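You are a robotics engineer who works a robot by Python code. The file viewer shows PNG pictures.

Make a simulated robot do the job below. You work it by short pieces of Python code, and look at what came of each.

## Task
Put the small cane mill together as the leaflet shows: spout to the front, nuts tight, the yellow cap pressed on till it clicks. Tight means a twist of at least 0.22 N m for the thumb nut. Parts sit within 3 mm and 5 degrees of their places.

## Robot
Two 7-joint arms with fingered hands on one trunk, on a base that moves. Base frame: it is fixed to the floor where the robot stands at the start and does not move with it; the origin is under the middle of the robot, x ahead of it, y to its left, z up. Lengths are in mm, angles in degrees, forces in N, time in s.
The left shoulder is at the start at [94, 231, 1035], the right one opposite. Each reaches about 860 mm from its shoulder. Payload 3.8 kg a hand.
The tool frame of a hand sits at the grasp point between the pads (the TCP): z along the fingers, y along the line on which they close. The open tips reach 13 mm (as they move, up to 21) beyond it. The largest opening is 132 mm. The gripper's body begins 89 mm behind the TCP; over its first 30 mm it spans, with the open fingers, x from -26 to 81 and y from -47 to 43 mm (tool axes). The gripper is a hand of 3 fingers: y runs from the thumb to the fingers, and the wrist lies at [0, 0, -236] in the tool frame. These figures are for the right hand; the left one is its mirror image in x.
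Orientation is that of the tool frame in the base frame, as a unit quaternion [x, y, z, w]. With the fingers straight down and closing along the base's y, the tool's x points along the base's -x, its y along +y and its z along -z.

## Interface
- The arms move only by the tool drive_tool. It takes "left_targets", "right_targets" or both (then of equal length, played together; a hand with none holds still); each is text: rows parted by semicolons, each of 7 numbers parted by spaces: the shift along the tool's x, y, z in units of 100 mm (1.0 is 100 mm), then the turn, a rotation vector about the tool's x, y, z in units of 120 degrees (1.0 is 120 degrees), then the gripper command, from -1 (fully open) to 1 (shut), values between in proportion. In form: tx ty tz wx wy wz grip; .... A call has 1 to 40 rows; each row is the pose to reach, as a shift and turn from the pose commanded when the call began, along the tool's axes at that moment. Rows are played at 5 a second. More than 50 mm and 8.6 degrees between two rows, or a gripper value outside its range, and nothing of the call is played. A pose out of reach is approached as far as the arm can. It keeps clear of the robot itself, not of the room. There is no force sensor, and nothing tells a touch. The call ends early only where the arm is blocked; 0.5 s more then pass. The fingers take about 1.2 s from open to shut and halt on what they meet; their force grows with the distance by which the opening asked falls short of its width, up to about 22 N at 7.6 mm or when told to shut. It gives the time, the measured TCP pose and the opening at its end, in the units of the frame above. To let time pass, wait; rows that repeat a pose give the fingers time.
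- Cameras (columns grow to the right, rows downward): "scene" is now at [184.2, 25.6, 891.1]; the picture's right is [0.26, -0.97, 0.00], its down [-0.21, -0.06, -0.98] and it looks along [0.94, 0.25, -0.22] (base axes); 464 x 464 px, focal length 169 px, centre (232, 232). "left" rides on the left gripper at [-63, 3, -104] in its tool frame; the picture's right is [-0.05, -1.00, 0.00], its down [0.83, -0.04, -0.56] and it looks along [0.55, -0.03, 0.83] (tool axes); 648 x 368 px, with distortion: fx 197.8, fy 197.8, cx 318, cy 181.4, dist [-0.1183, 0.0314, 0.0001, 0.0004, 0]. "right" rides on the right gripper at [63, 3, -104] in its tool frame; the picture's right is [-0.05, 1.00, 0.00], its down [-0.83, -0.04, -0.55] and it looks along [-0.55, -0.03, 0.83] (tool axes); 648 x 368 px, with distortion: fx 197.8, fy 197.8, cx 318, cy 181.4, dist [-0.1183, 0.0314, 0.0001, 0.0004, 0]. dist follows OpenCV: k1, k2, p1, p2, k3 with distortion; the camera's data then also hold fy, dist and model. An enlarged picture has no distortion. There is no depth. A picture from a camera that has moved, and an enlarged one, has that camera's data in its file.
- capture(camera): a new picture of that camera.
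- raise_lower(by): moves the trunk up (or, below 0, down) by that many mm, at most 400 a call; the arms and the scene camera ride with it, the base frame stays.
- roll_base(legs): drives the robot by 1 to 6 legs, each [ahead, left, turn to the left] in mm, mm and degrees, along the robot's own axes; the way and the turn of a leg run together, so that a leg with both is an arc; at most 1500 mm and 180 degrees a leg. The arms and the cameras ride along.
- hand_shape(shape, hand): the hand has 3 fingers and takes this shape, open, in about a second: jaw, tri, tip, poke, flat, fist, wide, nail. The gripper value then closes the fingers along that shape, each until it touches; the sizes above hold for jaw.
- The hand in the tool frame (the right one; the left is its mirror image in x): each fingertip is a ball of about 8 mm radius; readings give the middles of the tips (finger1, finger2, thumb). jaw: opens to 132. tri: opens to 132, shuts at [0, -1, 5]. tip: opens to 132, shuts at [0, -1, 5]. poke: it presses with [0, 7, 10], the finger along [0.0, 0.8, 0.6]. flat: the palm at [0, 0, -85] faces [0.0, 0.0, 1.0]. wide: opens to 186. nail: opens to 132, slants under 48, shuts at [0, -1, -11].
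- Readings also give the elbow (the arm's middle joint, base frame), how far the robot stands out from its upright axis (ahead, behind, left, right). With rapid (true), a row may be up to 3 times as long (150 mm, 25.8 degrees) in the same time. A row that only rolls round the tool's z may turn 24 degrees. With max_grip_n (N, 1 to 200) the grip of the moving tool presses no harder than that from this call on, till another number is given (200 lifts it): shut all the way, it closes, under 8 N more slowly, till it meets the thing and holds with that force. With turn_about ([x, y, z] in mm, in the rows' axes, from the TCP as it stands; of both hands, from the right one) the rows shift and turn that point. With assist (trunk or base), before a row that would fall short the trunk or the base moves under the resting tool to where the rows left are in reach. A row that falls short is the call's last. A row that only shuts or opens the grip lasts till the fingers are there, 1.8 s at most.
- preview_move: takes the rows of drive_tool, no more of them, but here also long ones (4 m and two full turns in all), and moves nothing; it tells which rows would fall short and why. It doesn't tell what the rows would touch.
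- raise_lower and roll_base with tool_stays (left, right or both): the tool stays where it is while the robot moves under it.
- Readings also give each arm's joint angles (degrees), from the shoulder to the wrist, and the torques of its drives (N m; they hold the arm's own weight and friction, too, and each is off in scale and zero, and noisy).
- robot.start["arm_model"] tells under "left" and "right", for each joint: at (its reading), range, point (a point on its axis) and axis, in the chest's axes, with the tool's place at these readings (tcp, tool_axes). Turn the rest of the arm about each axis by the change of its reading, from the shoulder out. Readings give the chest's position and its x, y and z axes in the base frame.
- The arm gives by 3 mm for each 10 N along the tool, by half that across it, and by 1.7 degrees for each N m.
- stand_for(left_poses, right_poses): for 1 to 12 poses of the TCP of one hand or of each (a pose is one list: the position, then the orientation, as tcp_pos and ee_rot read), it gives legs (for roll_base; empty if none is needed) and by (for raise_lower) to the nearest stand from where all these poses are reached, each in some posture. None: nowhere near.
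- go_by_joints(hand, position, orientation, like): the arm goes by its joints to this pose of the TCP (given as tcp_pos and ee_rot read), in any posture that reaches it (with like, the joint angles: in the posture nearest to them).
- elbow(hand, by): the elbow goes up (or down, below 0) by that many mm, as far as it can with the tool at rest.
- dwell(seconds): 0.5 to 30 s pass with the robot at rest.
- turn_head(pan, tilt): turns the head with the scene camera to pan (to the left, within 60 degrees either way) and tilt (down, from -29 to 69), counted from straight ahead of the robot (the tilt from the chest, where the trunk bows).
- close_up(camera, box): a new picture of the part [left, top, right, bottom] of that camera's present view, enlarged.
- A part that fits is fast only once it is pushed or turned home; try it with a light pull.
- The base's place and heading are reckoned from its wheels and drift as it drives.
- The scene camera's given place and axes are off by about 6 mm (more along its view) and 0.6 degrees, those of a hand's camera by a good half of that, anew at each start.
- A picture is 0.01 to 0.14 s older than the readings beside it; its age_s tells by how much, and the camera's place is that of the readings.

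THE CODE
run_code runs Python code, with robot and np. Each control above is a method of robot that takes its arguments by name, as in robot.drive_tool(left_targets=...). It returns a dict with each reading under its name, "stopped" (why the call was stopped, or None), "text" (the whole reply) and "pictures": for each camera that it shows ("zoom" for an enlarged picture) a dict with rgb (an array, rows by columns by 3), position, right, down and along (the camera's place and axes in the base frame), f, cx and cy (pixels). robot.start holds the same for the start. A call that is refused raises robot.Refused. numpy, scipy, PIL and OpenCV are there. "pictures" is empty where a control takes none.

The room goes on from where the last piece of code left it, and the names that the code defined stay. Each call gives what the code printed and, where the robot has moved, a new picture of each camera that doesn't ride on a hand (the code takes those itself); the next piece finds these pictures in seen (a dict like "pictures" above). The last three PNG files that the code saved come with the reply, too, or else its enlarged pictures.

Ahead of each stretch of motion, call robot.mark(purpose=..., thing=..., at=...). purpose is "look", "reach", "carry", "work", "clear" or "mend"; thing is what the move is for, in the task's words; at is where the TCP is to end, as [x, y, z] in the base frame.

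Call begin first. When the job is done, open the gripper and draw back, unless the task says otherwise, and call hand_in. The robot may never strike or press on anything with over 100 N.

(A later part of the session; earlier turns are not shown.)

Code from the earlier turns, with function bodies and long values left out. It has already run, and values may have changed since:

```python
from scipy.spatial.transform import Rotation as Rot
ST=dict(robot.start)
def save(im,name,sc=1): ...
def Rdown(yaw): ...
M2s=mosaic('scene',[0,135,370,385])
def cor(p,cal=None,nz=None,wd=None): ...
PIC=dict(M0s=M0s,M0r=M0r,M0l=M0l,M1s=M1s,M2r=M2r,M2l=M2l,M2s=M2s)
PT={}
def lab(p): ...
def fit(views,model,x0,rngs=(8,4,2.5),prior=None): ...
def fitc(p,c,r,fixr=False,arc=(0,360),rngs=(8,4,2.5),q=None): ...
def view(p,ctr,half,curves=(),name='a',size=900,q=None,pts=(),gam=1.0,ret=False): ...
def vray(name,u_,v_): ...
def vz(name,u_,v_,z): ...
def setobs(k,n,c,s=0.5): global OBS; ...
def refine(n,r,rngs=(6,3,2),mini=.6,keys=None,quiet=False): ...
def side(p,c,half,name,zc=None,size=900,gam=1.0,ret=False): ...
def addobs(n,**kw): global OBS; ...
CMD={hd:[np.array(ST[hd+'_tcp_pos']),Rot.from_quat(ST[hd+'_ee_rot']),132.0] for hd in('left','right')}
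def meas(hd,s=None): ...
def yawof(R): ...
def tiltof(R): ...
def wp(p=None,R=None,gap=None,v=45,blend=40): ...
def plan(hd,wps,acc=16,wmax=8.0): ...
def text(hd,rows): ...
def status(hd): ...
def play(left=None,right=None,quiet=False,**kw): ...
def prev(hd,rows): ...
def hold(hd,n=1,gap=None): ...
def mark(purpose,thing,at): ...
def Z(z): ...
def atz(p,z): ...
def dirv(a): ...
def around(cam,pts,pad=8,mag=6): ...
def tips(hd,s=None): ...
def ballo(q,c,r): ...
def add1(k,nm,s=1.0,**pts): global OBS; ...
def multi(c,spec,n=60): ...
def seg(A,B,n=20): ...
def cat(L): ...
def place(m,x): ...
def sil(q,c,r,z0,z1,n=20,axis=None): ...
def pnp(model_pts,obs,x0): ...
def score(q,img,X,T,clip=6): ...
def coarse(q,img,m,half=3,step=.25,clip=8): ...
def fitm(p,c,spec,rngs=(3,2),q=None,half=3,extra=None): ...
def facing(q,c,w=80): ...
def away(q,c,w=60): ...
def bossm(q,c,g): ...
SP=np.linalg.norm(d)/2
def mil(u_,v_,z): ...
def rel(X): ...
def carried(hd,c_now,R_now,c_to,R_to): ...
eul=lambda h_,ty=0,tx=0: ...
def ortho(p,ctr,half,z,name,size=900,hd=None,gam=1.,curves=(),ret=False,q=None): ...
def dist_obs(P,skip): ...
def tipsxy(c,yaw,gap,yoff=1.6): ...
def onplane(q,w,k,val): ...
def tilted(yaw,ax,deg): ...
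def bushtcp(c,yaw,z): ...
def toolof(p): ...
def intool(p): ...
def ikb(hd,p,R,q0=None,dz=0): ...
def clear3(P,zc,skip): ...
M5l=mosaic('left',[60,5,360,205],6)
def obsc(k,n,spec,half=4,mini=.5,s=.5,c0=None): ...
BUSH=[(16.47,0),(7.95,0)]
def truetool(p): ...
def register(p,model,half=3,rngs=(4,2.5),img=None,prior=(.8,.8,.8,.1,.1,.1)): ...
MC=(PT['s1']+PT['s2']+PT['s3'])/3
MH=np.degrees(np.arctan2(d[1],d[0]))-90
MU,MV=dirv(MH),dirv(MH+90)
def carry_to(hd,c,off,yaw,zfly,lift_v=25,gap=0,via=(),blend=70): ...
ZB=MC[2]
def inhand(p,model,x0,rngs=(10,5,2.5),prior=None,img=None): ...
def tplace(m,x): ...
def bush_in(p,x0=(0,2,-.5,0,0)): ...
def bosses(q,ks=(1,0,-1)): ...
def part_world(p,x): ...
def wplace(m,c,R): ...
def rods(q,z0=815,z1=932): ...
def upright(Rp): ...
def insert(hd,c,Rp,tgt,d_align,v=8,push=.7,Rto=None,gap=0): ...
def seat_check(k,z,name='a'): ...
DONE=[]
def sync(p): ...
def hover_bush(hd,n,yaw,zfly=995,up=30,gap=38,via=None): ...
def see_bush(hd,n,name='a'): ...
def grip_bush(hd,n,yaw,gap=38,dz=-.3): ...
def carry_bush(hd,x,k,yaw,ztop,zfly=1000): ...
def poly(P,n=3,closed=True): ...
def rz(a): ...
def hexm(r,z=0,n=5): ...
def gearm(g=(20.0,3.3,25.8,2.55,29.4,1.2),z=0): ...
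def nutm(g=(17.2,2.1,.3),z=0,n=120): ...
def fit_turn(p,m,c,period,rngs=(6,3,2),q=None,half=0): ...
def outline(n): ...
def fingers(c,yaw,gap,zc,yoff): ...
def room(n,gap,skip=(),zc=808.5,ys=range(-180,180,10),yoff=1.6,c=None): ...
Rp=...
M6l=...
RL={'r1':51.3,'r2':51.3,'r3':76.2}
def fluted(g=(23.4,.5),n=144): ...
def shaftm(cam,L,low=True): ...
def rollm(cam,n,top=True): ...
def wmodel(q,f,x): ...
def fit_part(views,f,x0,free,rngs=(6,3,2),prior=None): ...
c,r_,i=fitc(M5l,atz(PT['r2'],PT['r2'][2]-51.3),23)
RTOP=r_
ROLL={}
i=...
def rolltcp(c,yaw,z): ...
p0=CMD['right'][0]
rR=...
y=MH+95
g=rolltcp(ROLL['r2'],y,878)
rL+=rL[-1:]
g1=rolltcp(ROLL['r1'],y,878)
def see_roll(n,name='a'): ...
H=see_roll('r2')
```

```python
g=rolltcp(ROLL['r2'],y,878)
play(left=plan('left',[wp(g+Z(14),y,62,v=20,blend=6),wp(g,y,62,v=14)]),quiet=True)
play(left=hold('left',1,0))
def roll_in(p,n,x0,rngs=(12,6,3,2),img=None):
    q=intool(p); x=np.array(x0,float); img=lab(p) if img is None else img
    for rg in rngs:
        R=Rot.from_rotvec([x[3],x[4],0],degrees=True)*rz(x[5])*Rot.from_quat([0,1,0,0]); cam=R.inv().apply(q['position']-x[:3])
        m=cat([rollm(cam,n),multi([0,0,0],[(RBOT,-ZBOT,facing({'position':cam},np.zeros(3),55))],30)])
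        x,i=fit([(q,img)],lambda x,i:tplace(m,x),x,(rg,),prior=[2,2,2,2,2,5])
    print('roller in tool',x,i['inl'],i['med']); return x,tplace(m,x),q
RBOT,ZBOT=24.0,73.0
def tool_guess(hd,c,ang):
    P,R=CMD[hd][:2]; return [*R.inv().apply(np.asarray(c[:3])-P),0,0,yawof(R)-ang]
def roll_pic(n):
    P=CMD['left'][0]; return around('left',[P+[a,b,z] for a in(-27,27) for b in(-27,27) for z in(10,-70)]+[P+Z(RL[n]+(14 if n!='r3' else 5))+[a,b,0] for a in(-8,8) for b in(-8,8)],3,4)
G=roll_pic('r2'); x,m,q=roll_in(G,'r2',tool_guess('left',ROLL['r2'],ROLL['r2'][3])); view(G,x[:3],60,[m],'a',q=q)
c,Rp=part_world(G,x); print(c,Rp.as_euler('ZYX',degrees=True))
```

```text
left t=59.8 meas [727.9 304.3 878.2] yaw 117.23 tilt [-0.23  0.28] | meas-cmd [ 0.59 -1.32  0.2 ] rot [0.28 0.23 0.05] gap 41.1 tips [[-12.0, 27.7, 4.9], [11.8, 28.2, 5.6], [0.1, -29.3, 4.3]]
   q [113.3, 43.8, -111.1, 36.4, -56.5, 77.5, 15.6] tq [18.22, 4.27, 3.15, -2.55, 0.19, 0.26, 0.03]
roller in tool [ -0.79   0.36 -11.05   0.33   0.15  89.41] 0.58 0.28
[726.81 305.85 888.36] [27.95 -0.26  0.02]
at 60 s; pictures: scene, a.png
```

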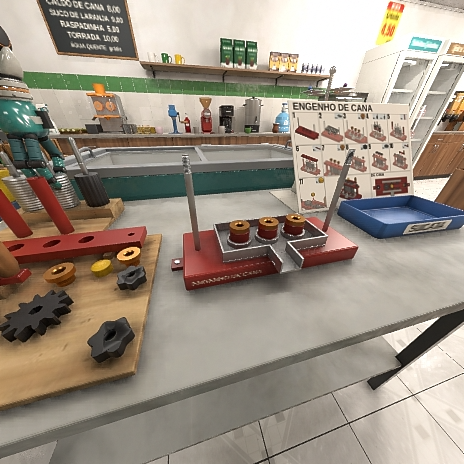

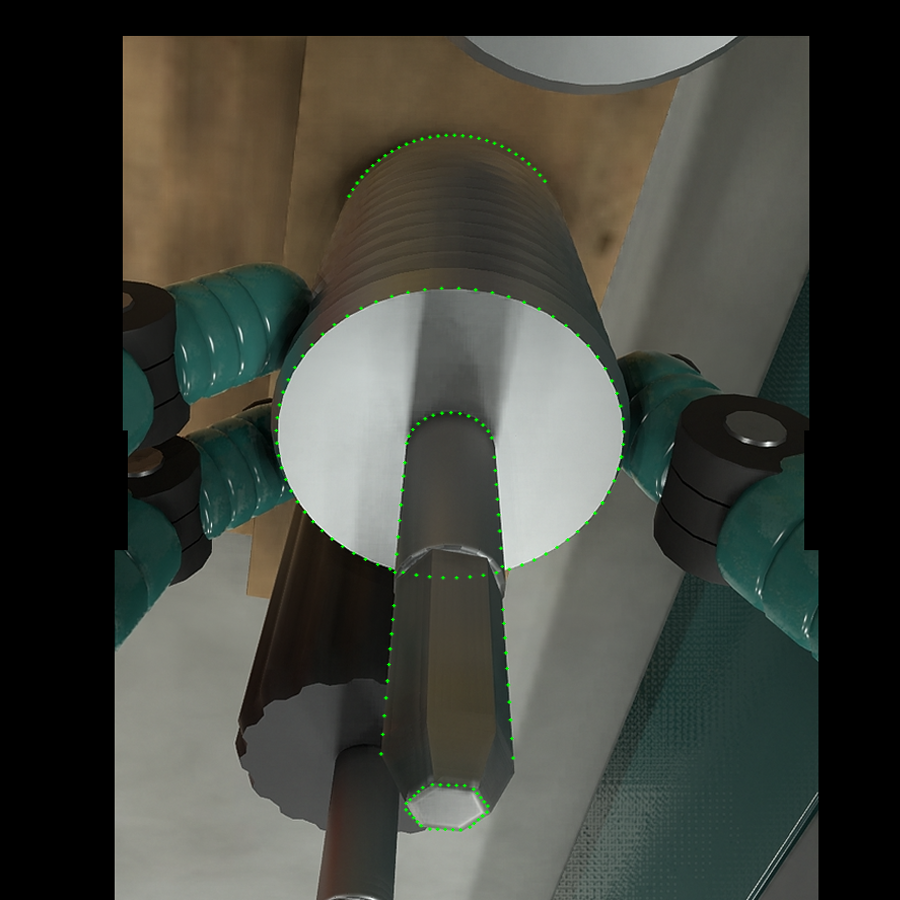

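```python
def shaftm(cam,L,low=True):
    out=[hexm(3.45,L-.25,5)]; V_=np.array([[np.cos(a),np.sin(a),0] for a in np.radians(np.arange(6)*60)])
    for i in range(6):
        A,B=V_[i]*5.62+Z(L-4),V_[(i+1)%6]*5.62+Z(L-4); n_=(V_[i]+V_[(i+1)%6])/3**.5
        vis=(cam-A)@n_>0; visp=(cam-A)@((V_[i]+V_[i-1])/3**.5)>0
        if not vis and (cam-A)@(n_*4+Z(1.85))>0: out.append(seg(A*.9+B*.1,A*.1+B*.9,5))
        if vis or visp: out.append(seg(V_[i]*5.62+Z(28),A,14))
    return cat(out)
ZR=ZB+8+75   # top of a seated roller's body
yp=MH+85.7; p0=CMD['left'][0]; xg=x.copy()
t=mil(0,-SP,ZR+45)-Rdown(yp).apply(x[:3])
rows=plan('left',[wp(p0+Z(45),y,0,v=22,blend=5),wp(atz(p0,1025),y,0,blend=50),wp(mil(170,385,1030),None,0,blend=60),wp(mil(45,0,1020),yp,0,blend=40),wp(t+Z(25),yp,0,v=35,blend=25),wp(t,yp,0,v=25)]); rows+=rows[-1:]
prev('left',rows)
mark('carry','first ribbed roller',t-Z(45))
play(left=rows)
H=around('left',[CMD['left'][0]+[a,b,z] for a in(-27,27) for b in(-27,27) for z in(10,-70)]+[CMD['left'][0]+Z(66)]+[mil(a,b,ZB) for a in(-20,20) for b in(-70,40)],4,4)
S=around('scene',[mil(0,j,zz) for j in(135,-135) for zz in(820,1030)],4)
save(H['rgb'],'a'); save(S['rgb'],'b')
```

```text
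21 rows: every row is in reach
left fingertips at the last pose, as now bent (base frame): [[642.0, -235.0, 952.0], [650.0, -257.0, 952.0], [700.0, -229.0, 953.0]]
left t=64.4 meas [ 673.2 -238.6  956.2] yaw 107.82 tilt [-0.16 -0.03] | meas-cmd [-0.22 -1.42  0.12] rot [-0.03  0.16 -0.06] gap 40.0 tips [[-11.2, 29.0, 4.6], [11.8, 28.2, 5.6], [0.1, -29.3, 4.3]]
   q [140.6, 7.4, -102.1, 65.3, -51.4, 72.7, 71.9] tq [16.44, 9.73, 5.03, -3.91, 0.05, -0.05, 0.05]
at 64 s; pictures: scene, a.png, b.png
```

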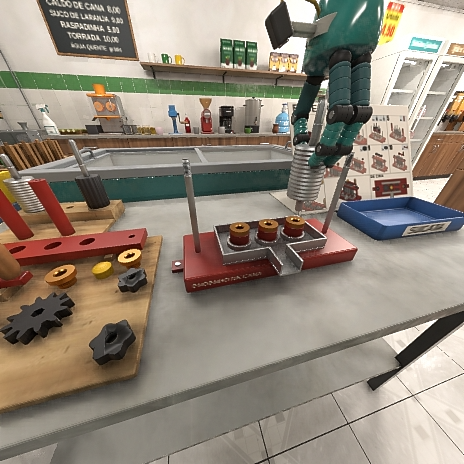

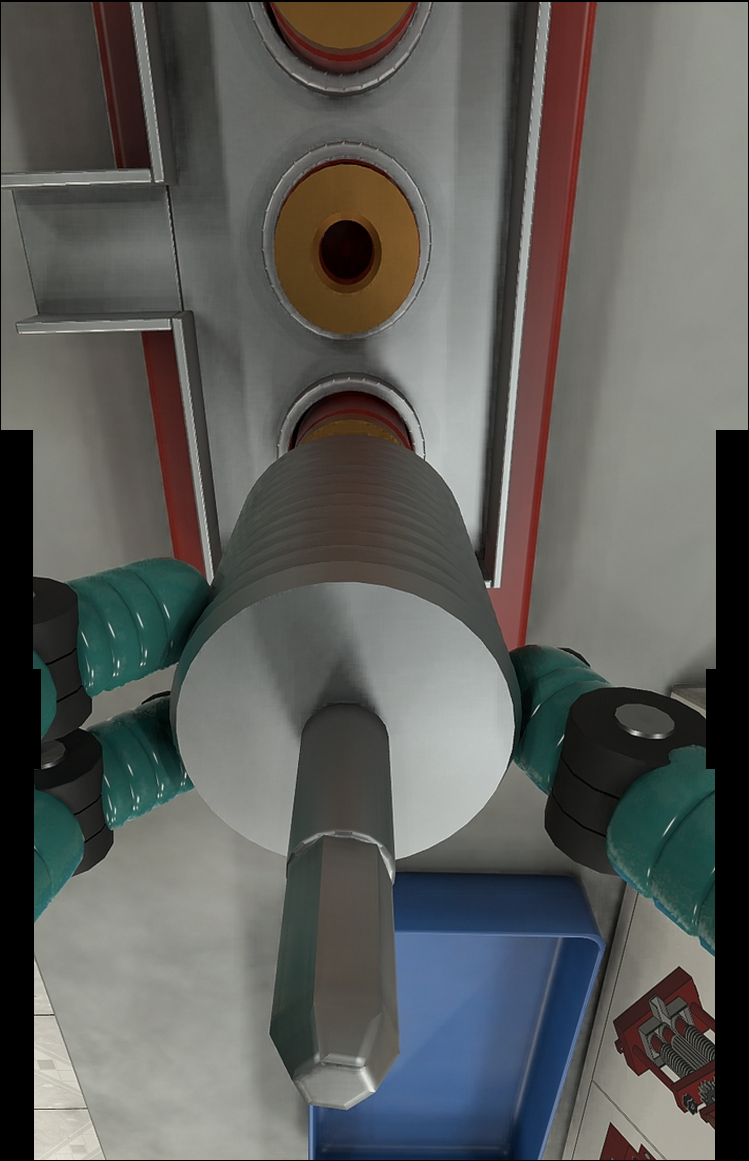

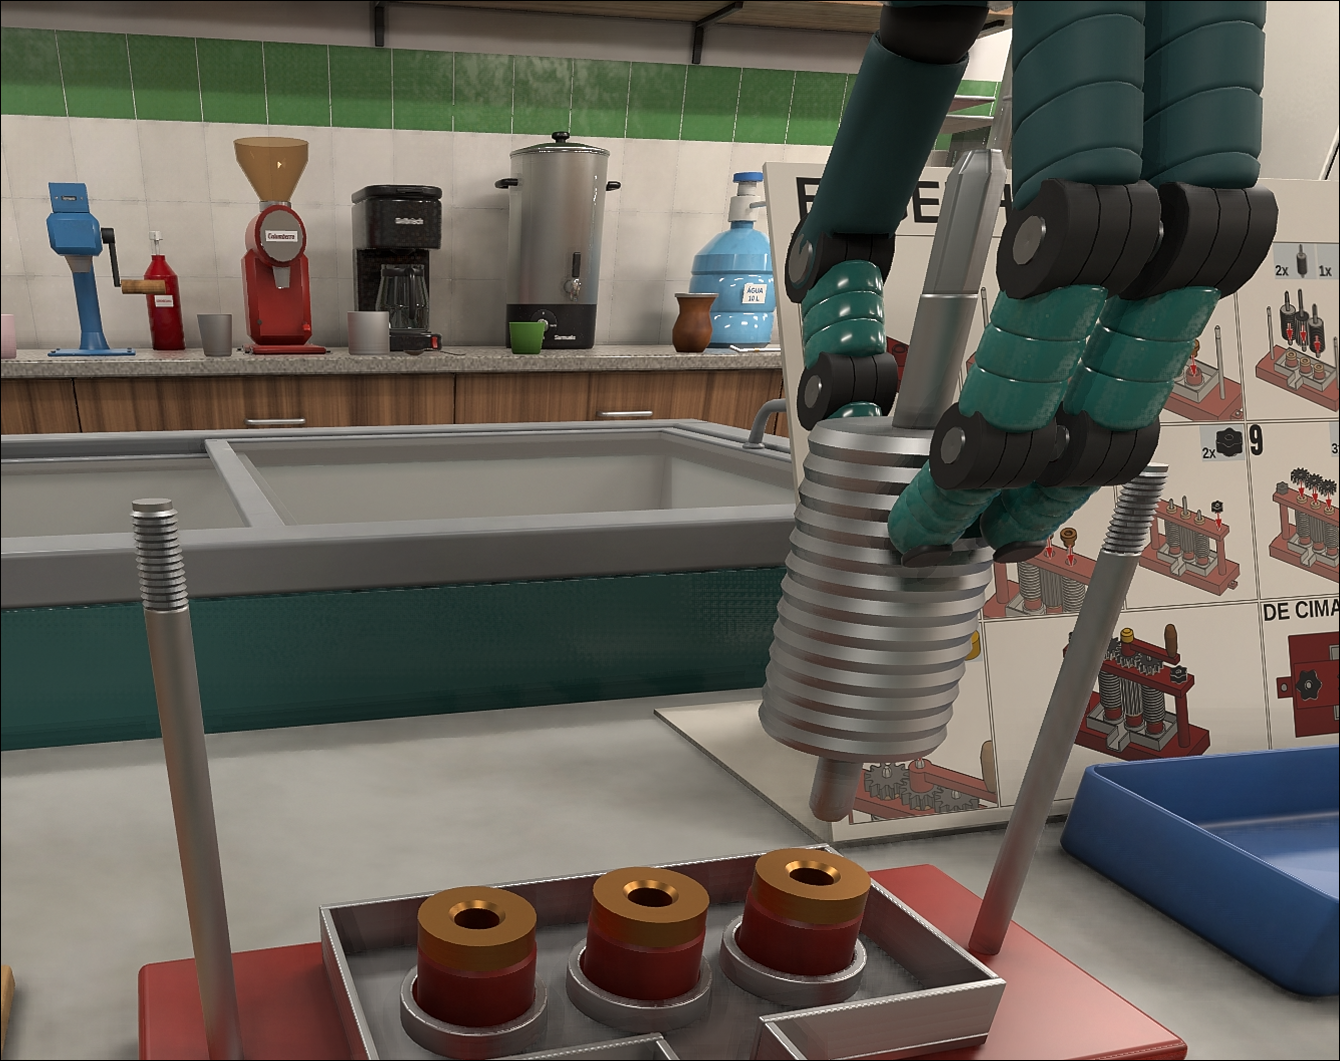

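```python
ZT=ZB+8
def millm(q,ks=(1,0,-1),rod=(1,-1),z0=835,z1=930,top=True):
    out=[multi(mil(0,k*SP,ZT),BUSH) for k in ks]+[sil(q,mil(0,k*124.4,0),4.8,z0,z1,14) for k in rod]
    return cat(out)
PR=(1.5,1.5,1.5,.06,.06,.06)
def rodtops(q): return cat([multi(mil(0,k*124.4,935.3),[(4.8,0,facing(q,mil(0,k*124.4,0),60))],12) for k in(1,-1)])
register(S,millm,prior=PR); register(H,lambda q:cat([millm(q,(1,0),())]),half=4,prior=PR)
x,m,q=roll_in(H,'r2',xg[:5].tolist()+[yawof(Rdown(y))-16.6]); c,Rp=part_world(H,x); e=Rp.as_euler('ZYX',degrees=True); print(rel(c),e)
LB,LS=75.,25.
def rollside(cam,n,g=None):
    LB_,LS_=(LB,LS) if g is None else g; q={'position':cam}; o=np.zeros(3)
    return cat([shaftm(cam,RL[n]),sil(q,o,5.85,3,25,10),multi(o,[(5.85,26.5,facing(q,o,70))],10),sil(q,o,5.85,-LB_-LS_+4,-LB_-13,10),multi(o,[(4.6,-LB_-LS_,facing(q,o,60)),(23.0,-LB_,facing(q,o,60)),(23.0,0,away(q,o,80))],24)])
xw=np.array([*c,e[0],e[2],e[1]])
mm=place(rollside(wmodel(cor(S),None,xw)[2],'r2'),xw)
view(S,c-Z(25),85,[mm,millm(cor(S))],'b',1100); view(H,x[:3],70,[m],'a',q=q); view(S,c-Z(90),30,[mm],'c')
```

```text
register scene [ 0.71 -0.55 -1.71  0.01 -0.22  0.07] inl 0.79
register left [ 0.08 -1.08 -1.11 -0.   -0.   -0.  ] inl 0.45
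roller in tool [-0.5   0.82 -9.97  0.77  0.18 97.55] 0.59 0.3
[ -1.17 -52.47 966.6 ] [10.22 -0.74 -0.03]
at 64 s; pictures: b.png, a.png, c.png
```

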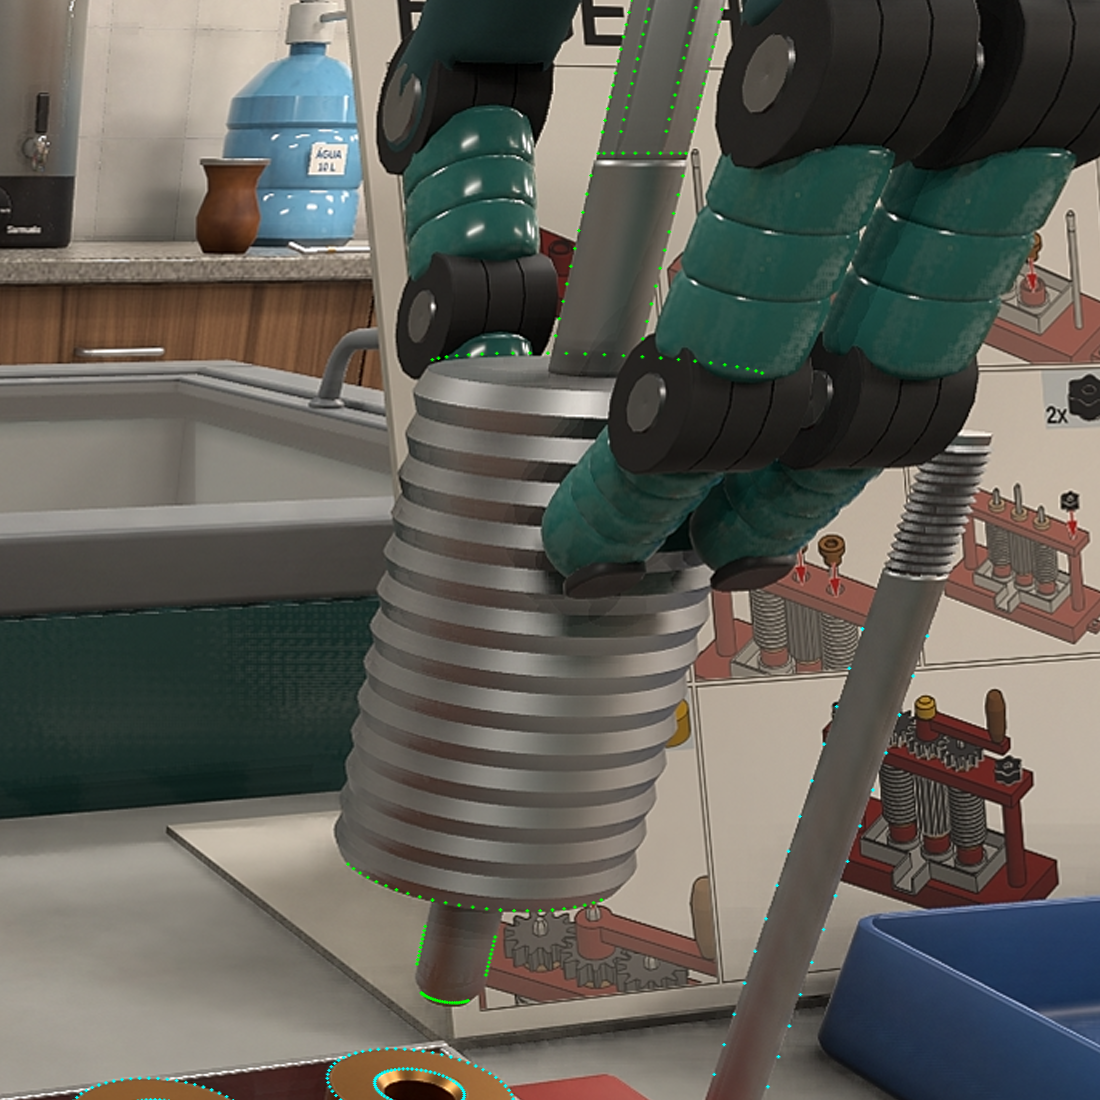

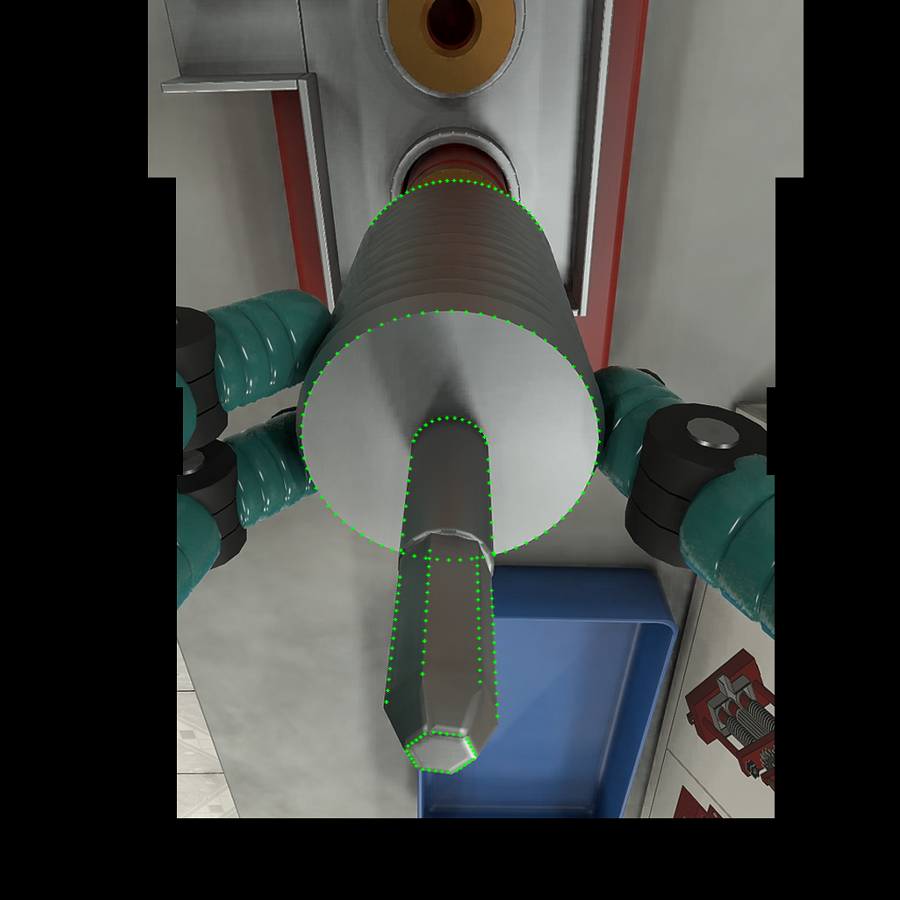

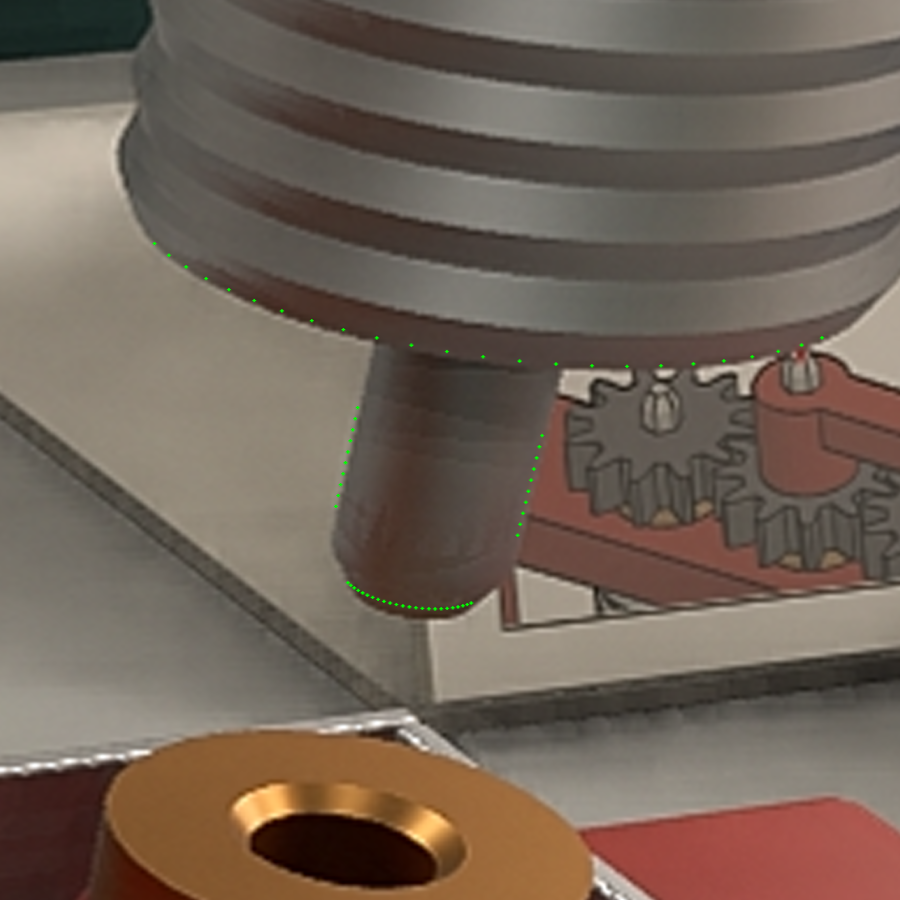

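```python
LS=25.7
def sync_part(H): sync(H)
sync(H)
play(left=insert('left',c,Rp,mil(0,-SP,ZR),31,v=10,push=.8,Rto=rz(e[0]-2)))
mark('clear','first ribbed roller',CMD['left'][0]+Z(80))
play(left=hold('left',1,62),quiet=True)
def roller_check(n,k,ang,name='a',ks=()):
    S=around('scene',[mil(0,j,zz) for j in(135,-135) for zz in(820,1005)],4)
    register(S,lambda q:cat([millm(q,ks),rodtops(q)]+[sil(q,mil(0,j*SP,0),16.84,826,836,6) for j in(1,0,-1)]),half=3,prior=PR)
    x0=[*mil(0,k*SP,ZR),ang,0,0]; f=lambda cam:cat([shaftm(cam,RL[n]),sil({'position':cam},np.zeros(3),5.85,3,25,10),multi(np.zeros(3),[(23.0,-LB,facing({'position':cam},np.zeros(3),60)),(23.0,0,away({'position':cam},np.zeros(3),80)),(5.85,26,facing({'position':cam},np.zeros(3),70))],24)])
    x_,i,ms=fit_part([(cor(S),lab(S))],f,x0,[0,1,2,3,4,5],prior=[1,1,2,5,1,1]); print(rel(x_[:3]),x_[3:],i['inl'])
    view(S,mil(0,k*SP,905),90,ms,name); return S
S=roller_check('r2',-1,MH-15,ks=(1,0))
```

```text
sync left [-0.47 -0.71  0.55] [ 0.04  0.06 -0.12] -> [-0.03  0.02 -0.04]
left t=66.0 meas [ 673.9 -236.   912.8] yaw 106.10 tilt [-0.64 -0.09] | meas-cmd [0.28 0.81 1.45] rot [ 0.02 -0.11  0.26] gap 40.0 tips [[-11.2, 29.0, 4.6], [11.8, 28.2, 5.6], [0.1, -29.3, 4.3]]
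   q [136.6, 5.7, -104.0, 65.7, -53.8, 69.1, 70.8] tq [16.7, 8.54, 5.17, -3.18, 0.21, 0.04, 0.07]
register scene [ 0.9  -0.96 -0.59  0.01 -0.02  0.15] inl 0.8
[  0.43 -51.27 922.23] [11.91  0.25  0.36] 0.67
at 67 s; pictures: scene, a.png
```

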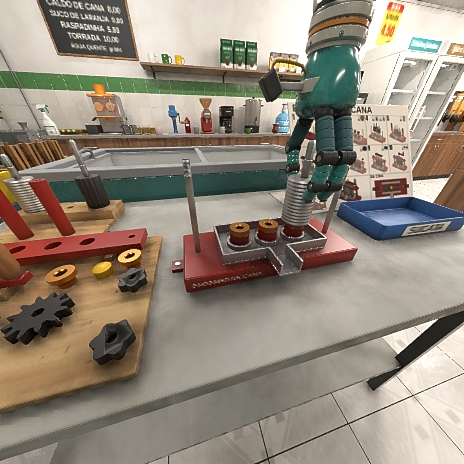

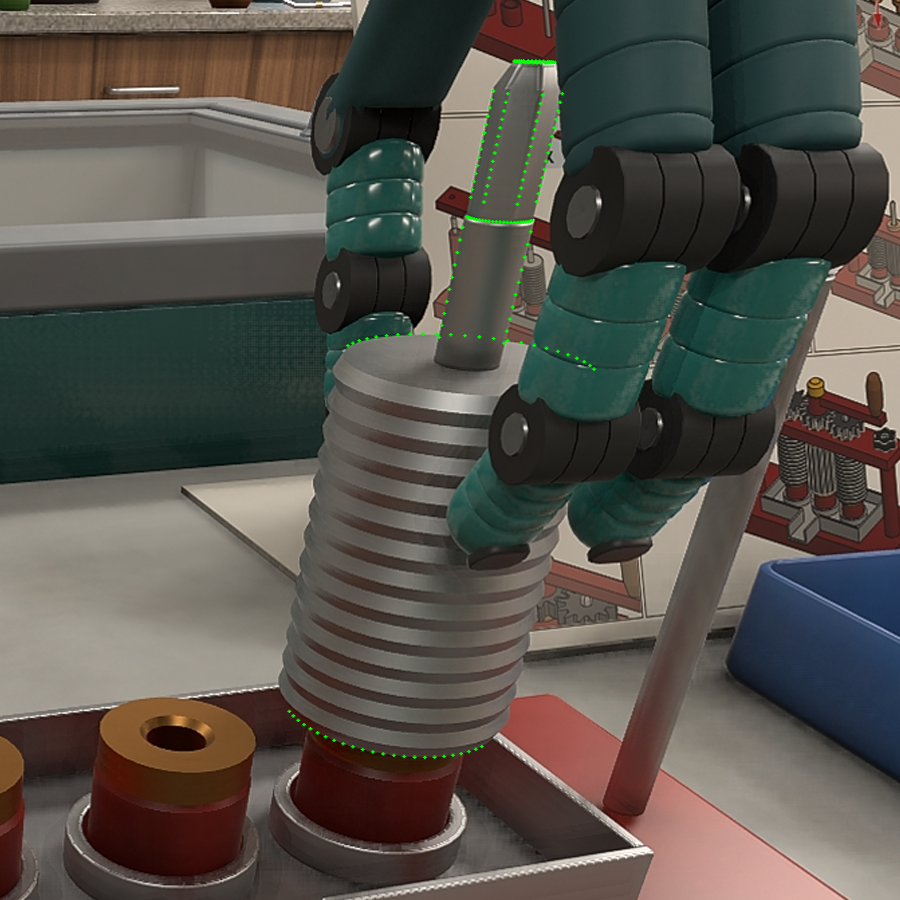

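```python
def lean(yaw,deg,toward=None):
    d=MU if toward is None else toward; return Rot.from_rotvec(np.cross([0,0,-1.],d)*deg,degrees=True)*Rdown(yaw)
y=MH+97; Rg=lean(y,4); print(tiltof(Rg))
def rolltcpR(c,R,z): return atz(c,z-4.5)-R.apply([0,1.1,4.5])
g=rolltcpR(ROLL['r1'][:3],Rg,878); p0=CMD['left'][0]
W1=[wp(p0+Z(60),CMD['left'][1],62,v=35,blend=15),wp(atz(p0,1015),None,62,blend=25),wp(mil(120,300,1010),None,62,blend=70),wp(g+Z(115)-MU*12-MV*12,Rg,62,blend=40),wp(g+Z(25),Rg,62)]
prev('left',plan('left',W1+[wp(g,Rg,62),wp(g+Z(60),Rg,62),wp(g+Z(140)-MU*40-MV*30,Rg,62)]))
print(ikb('left',g,Rg,[115,44,-111,34,-56,80,14]),ikb('left',g+Z(100),Rg,[115,44,-111,34,-56,80,14]))
```

```text
[3.7  1.51]
24 rows: every row is in reach
left fingertips at the last pose, as now bent (base frame): [[640.0, 321.0, 1010.0], [652.0, 300.0, 1010.0], [714.0, 349.0, 1017.0]]
(array([103.,  51., -86.,  37., -78.,  80.,  14.]), np.float64(0.0), array([ -55.,  506., 1140.])) (array([114.,  52., -89.,  33., -75.,  89.,  12.]), np.float64(0.0), array([ -55.,  495., 1190.]))
at 67 s; pictures: scene
```

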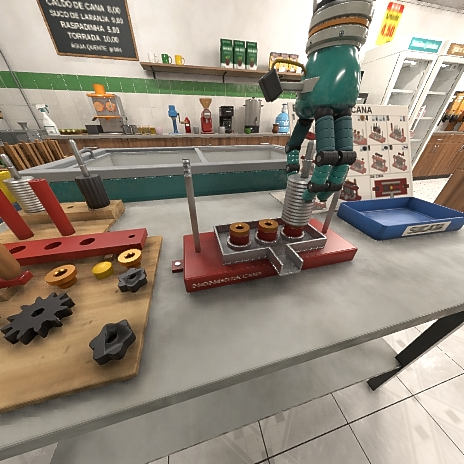

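```python
rows=plan('left',W1); mark('reach','second ribbed roller',g)
play(left=rows+rows[-1:])
RL['r1']=RL['r2']=51.5; RL['r3']=76.4
H=see_roll('r1')
```

```text
left t=71.5 meas [705.3 372.9 904.4] yaw 118.84 tilt [3.7  1.54] | meas-cmd [0.06 0.77 1.33] rot [ 0.05  0.01 -0.32] gap 61.6 tips [[-11.9, 39.2, 5.4], [12.1, 38.4, 4.8], [0.3, -40.4, 3.9]]
   q [112.2, 51.1, -109.0, 36.7, -58.5, 75.9, 10.9] tq [17.9, 4.51, 2.83, -1.67, 0.06, -0.26, 0.11]
register left [-1.05 -0.07  0.12  0.01  0.35 -0.  ] inl 0.62
sync left [-1.46 -0.5   0.27] [-0.01  0.28 -0.25] -> [0.01 0.06 0.05]
at 72 s; pictures: scene, a.png
```

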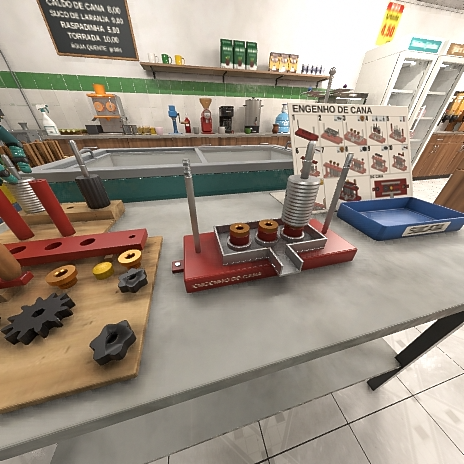

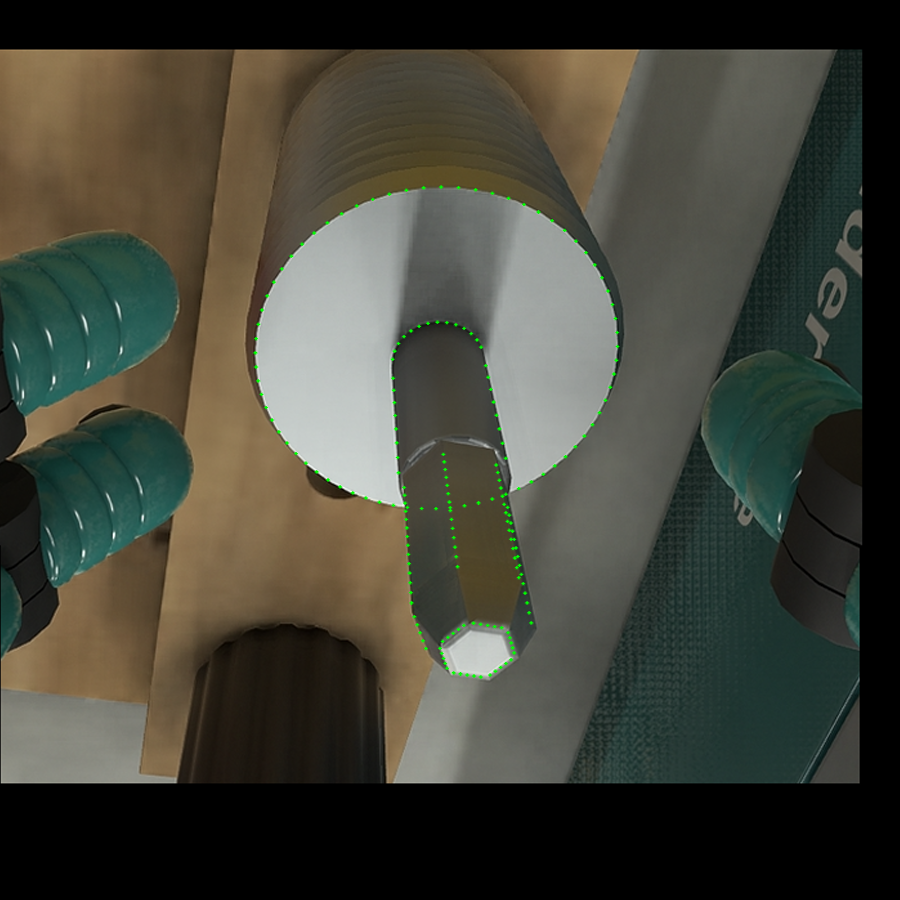

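```python
play(left=plan('left',[wp(g+Z(14),Rg,62,v=20,blend=6),wp(g,Rg,62,v=14)]),quiet=True)
play(left=hold('left',1,0))
assert 38<ST['left_finger_gap']<44
p0=CMD['left'][0]; Rt=rz(-10.5)*Rg; offs=Rg.inv().apply(ROLL['r1'][:3]-p0); t=mil(0,SP,ZR+42)-Rt.apply(offs)
rows=plan('left',[wp(p0+Z(42),Rg,0,v=22,blend=5),wp(p0+Z(135)-MU*12-MV*12,Rg,0,blend=45),wp(mil(165,420,1025),None,0,blend=60),wp(mil(75,110,1010),Rt,0,blend=40),wp(t+Z(25),Rt,0,v=35,blend=25),wp(t,Rt,0,v=25)]); rows+=rows[-1:]
mark('carry','second ribbed roller',t-Z(42)); prev('left',rows)
play(left=rows)
def roller_over(n,k,ks,ang):
    P=CMD['left'][0]
    H=around('left',[P+[a,b,z] for a in(-27,27) for b in(-27,27) for z in(10,-70)]+[P+Z(66 if n!='r3' else 76)]+[mil(a,k*SP+b,815) for a in(-45,45) for b in(-20,85)],4,4)
    S=around('scene',[mil(0,j,zz) for j in(135,-135) for zz in(820,1030)],4)
    register(S,lambda q:cat([millm(q,ks),rodtops(q)]),prior=PR)
    return H,S
H,S=roller_over('r1',1,(1,0),0)
save(H['rgb'],'a')
```

```text
left t=74.2 meas [706.5 373.  876.7] yaw 118.90 tilt [3.54 1.5 ] | meas-cmd [ 1.26  0.87 -1.37] rot [ 0.01  0.17 -0.26] gap 41.4 tips [[-11.5, 29.5, 5.0], [11.6, 29.4, 5.1], [0.4, -28.5, 3.8]]
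   q [109.3, 49.3, -108.5, 34.4, -58.4, 74.1, 10.1] tq [18.4, 4.61, 3.28, -2.76, 0.01, -0.19, 0.01]
20 rows: every row is in reach
left fingertips at the last pose, as now bent (base frame): [[603.0, -137.0, 947.0], [612.0, -160.0, 947.0], [662.0, -130.0, 952.0]]
left t=78.4 meas [ 635.6 -138.3  952.4] yaw 108.56 tilt [4.13 0.84] | meas-cmd [ 1.09  2.16 -1.99] rot [ 0.04 -0.22 -0.1 ] gap 40.8 tips [[-11.5, 29.5, 5.0], [11.6, 29.4, 5.1], [0.4, -28.5, 3.8]]
   q [144.6, 27.0, -107.3, 94.7, -58.6, 61.2, 79.7] tq [16.03, 7.29, 5.85, -3.28, -0.06, -0.15, 0.02]
register scene [ 0.92 -1.13 -0.59  0.01 -0.01  0.18] inl 0.85
at 78 s; pictures: scene, a.png
```

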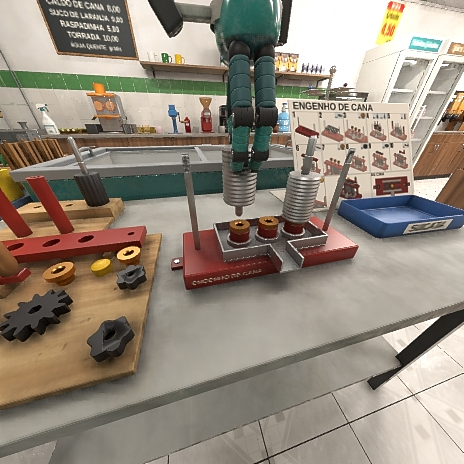

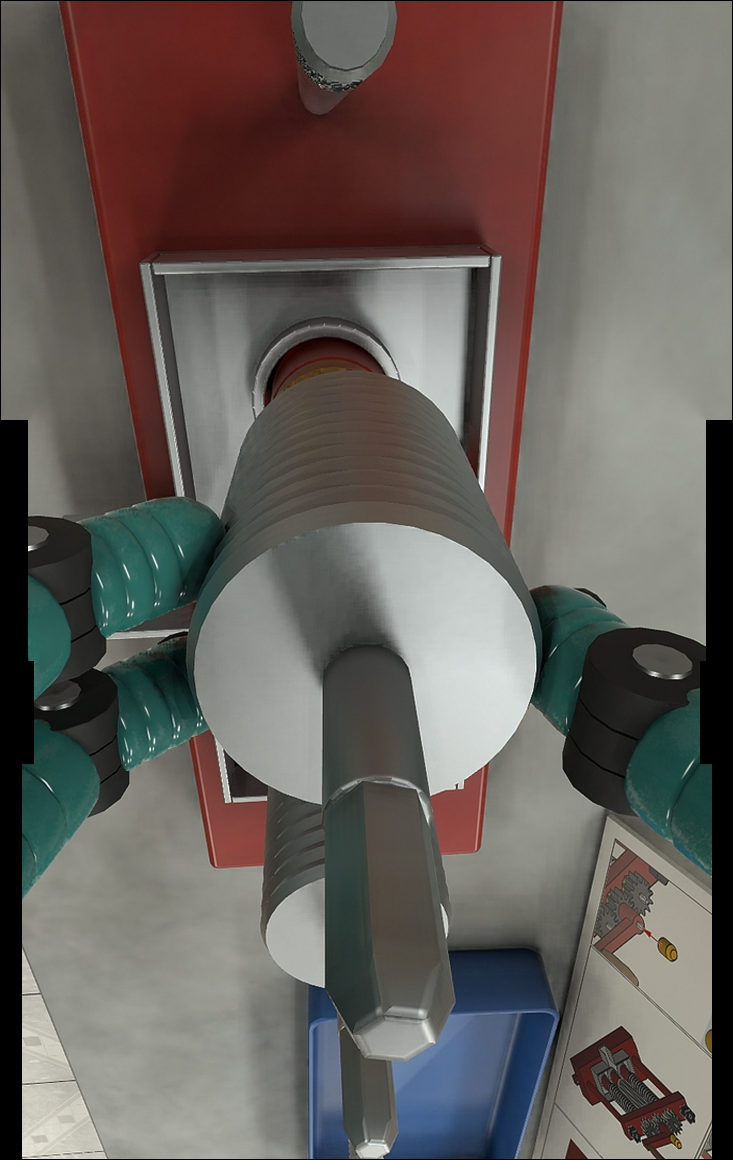

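```python
def tguess(p,c,Rw):
    P,R=truetool(p); M=R.inv()*Rw*Rot.from_quat([0,1,0,0]).inv(); z=M.apply([0,0,1.]); ax=np.cross([0,0,1.],z); rv=ax/max(np.linalg.norm(ax),1e-9)*np.arccos(np.clip(z[2],-1,1))
    return [*R.inv().apply(np.asarray(c)-P),*np.degrees(rv[:2]),(Rot.from_rotvec(rv).inv()*M).as_rotvec(degrees=True)[2]]
def near_boss(q,k):
    c=mil(0,k*SP,ZB); f=facing(q,c,45); return multi(c,[(16.47,8,f),(16.47,0,f),(16.84,-1.95,f)],20)
mod=lambda q:cat([near_boss(q,1),multi(mil(0,124.4,955.7),[(4.0,0)],30),multi(mil(0,124.4,ZB-29.85),[(4.8,0,away(q,mil(0,124.4,0),70))],10)])
register(H,mod,half=3,prior=(1.2,1.2,.7,.05,.05,.05))
x0=tguess(H,mil(0,SP,ZR+42),rz(MH-15)); x0[:3]=offs
x,m,q=roll_in(H,'r1',x0,(24,12,6,3,2)); c,Rp=part_world(H,x); e=Rp.as_euler('ZYX',degrees=True); print(rel(c),e,'tip',rel(c+Rp.apply([0,0,-LB-LS])))
xw=np.array([*c,e[0],e[2],e[1]]); mm=place(rollside(wmodel(cor(S),None,xw)[2],'r1'),xw)
view(S,c-Z(80),45,[mm,millm(cor(S))],'b'); view(H,x[:3],70,[m],'a',q=q); view(H,mil(0,85,850),70,[mod(cor(H))],'c')
```

```text
register left [-2.48 -1.44 -0.07  0.01 -0.12  0.01] inl 0.49
roller in tool [ -0.99   0.85 -11.11  -2.82   0.06  99.54] 0.62 0.27
[  0.23  54.73 963.89] [ 9.1  -1.57 -0.39] tip [  2.76  53.45 863.23]
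at 78 s; pictures: b.png, a.png, c.png
```

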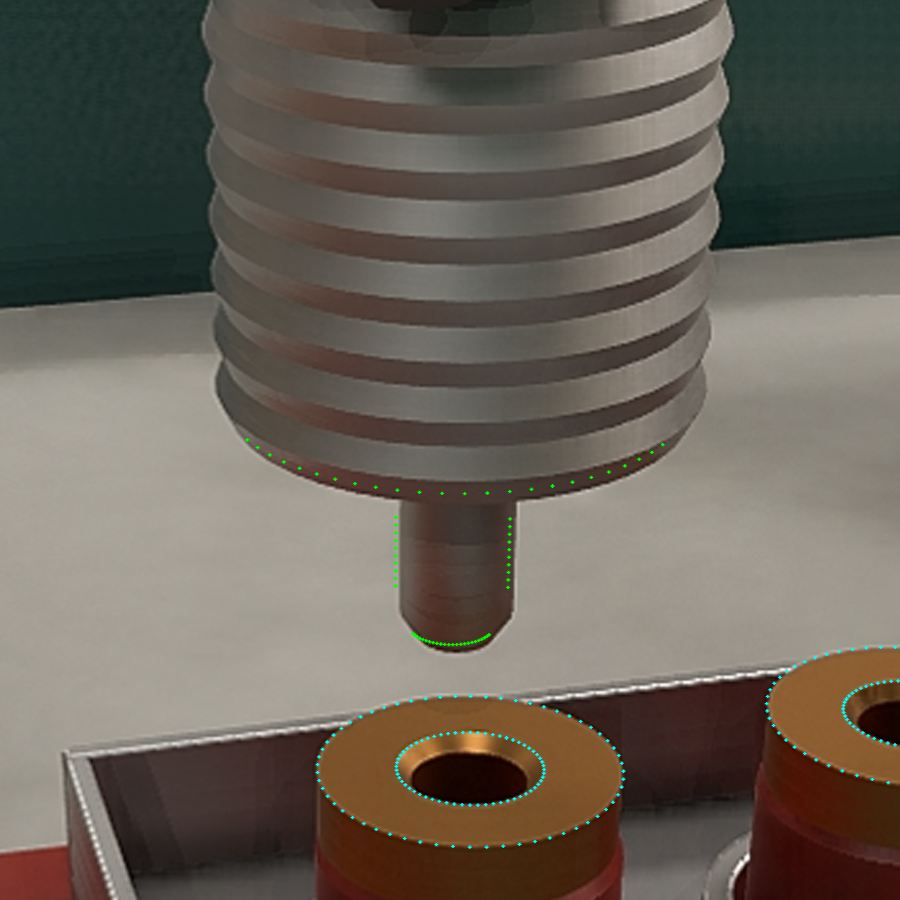

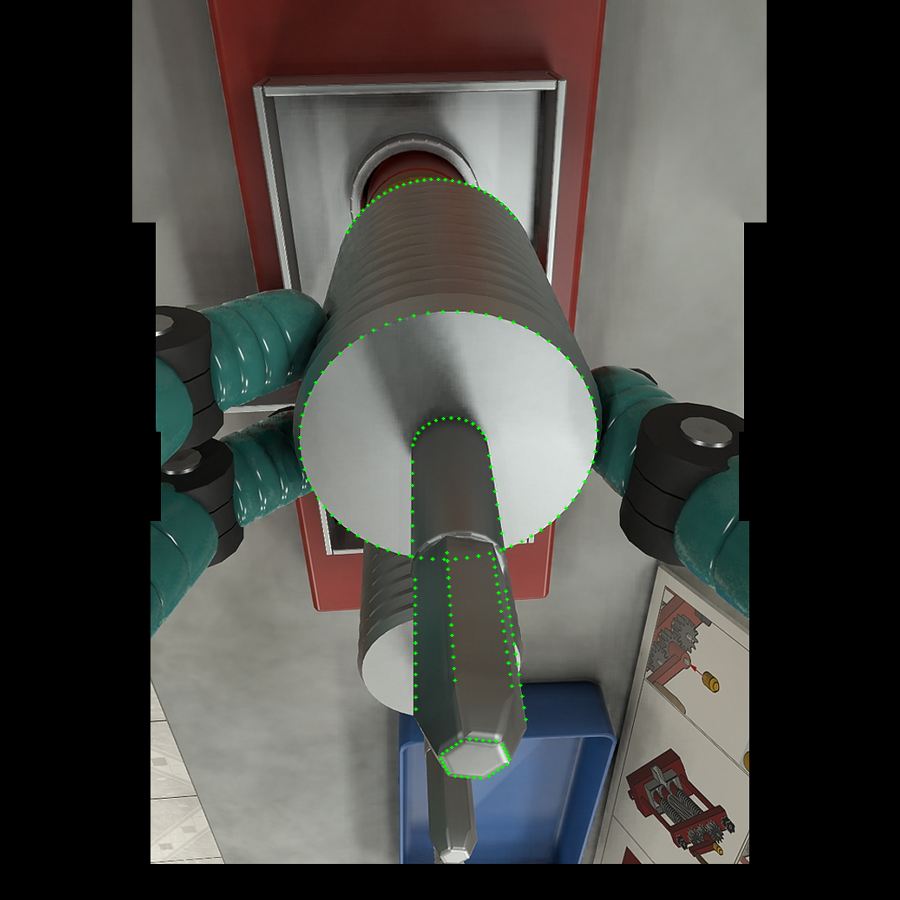

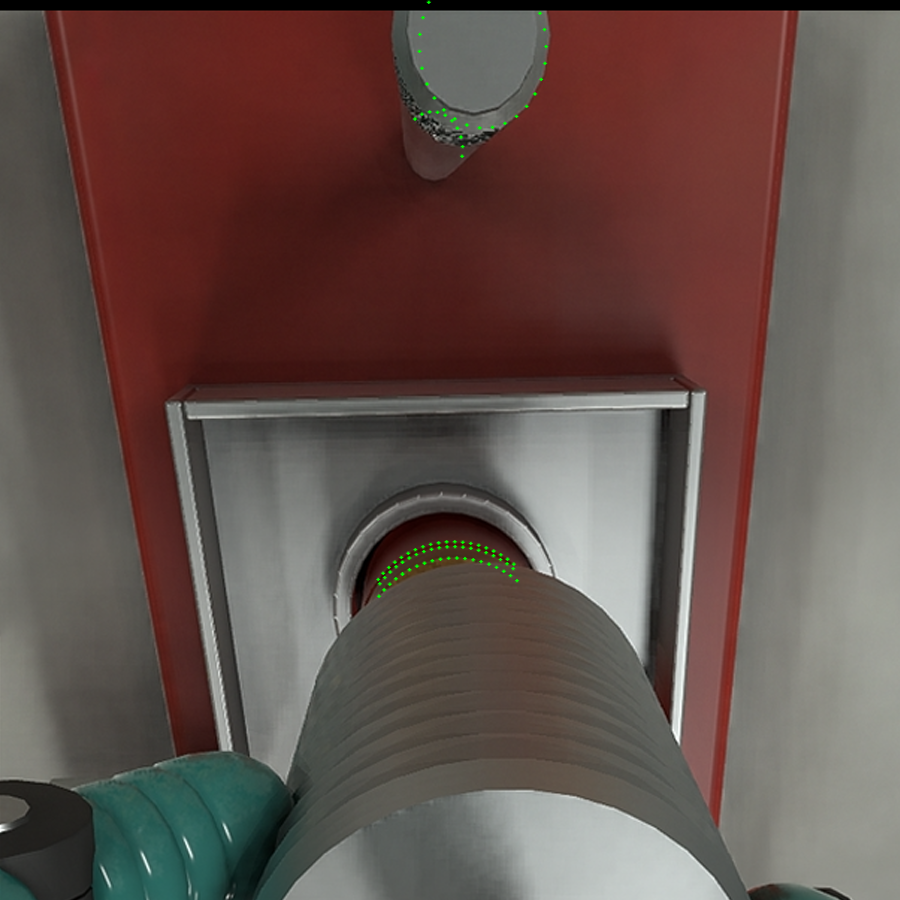

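```python
PAN2=cat([multi([0,b,13],[(21.3,0)],40) for b in(-51.8,0,51.8)]+[seg([43.4,-89,21.7],[43.4,89,21.7],30),seg([-43.4,-89,21.7],[-43.4,-18,21.7]),seg([-43.4,89,21.7],[-43.4,18,21.7]),seg([-43,-89.7,21.7],[43,-89.7,21.7]),seg([-43,89.7,21.7],[43,89.7,21.7])])
xp,i=fit([(cor(S),lab(S))],lambda x,i:place(PAN2,[x[0],x[1],ZB-29.85,x[2]]),[MC[0],MC[1],MH],(4,2.5)); PANX=[xp[0],xp[1],ZB-29.85,xp[2]]; print(rel(PANX[:3]),xp[2]-MH,i['inl'])
mod=lambda q:cat([near_boss(q,1),multi(mil(0,124.4,955.7),[(4.0,0)],40),multi(mil(0,124.4,ZB-29.85),[(4.8,0,facing(q,mil(0,124.4,0),70))],14),place(PAN2,PANX)])
register(H,mod,half=3,prior=(1.2,1.2,1.0,.1,.1,.1))
c,Rp=part_world(H,x); e=Rp.as_euler('ZYX',degrees=True); print(rel(c),e,'tip',rel(c+Rp.apply([0,0,-LB-LS])))
xw=np.array([*c,e[0],e[2],e[1]]); mm=place(rollside(wmodel(cor(S),None,xw)[2],'r1'),xw)
view(S,c-Z(80),45,[mm,millm(cor(S))],'b'); view(H,mil(0,85,850),70,[mod(cor(H))],'c')
```

```text
[ -0.99   0.62 809.28] 0.3500502276253812 0.41
register left [-0.52 -2.31  0.42  0.21  0.49  0.35] inl 0.31
[  1.32  53.85 963.89] [ 9.44 -1.   -0.1 ] tip [  3.    53.29 863.21]
at 78 s; pictures: b.png, c.png
```

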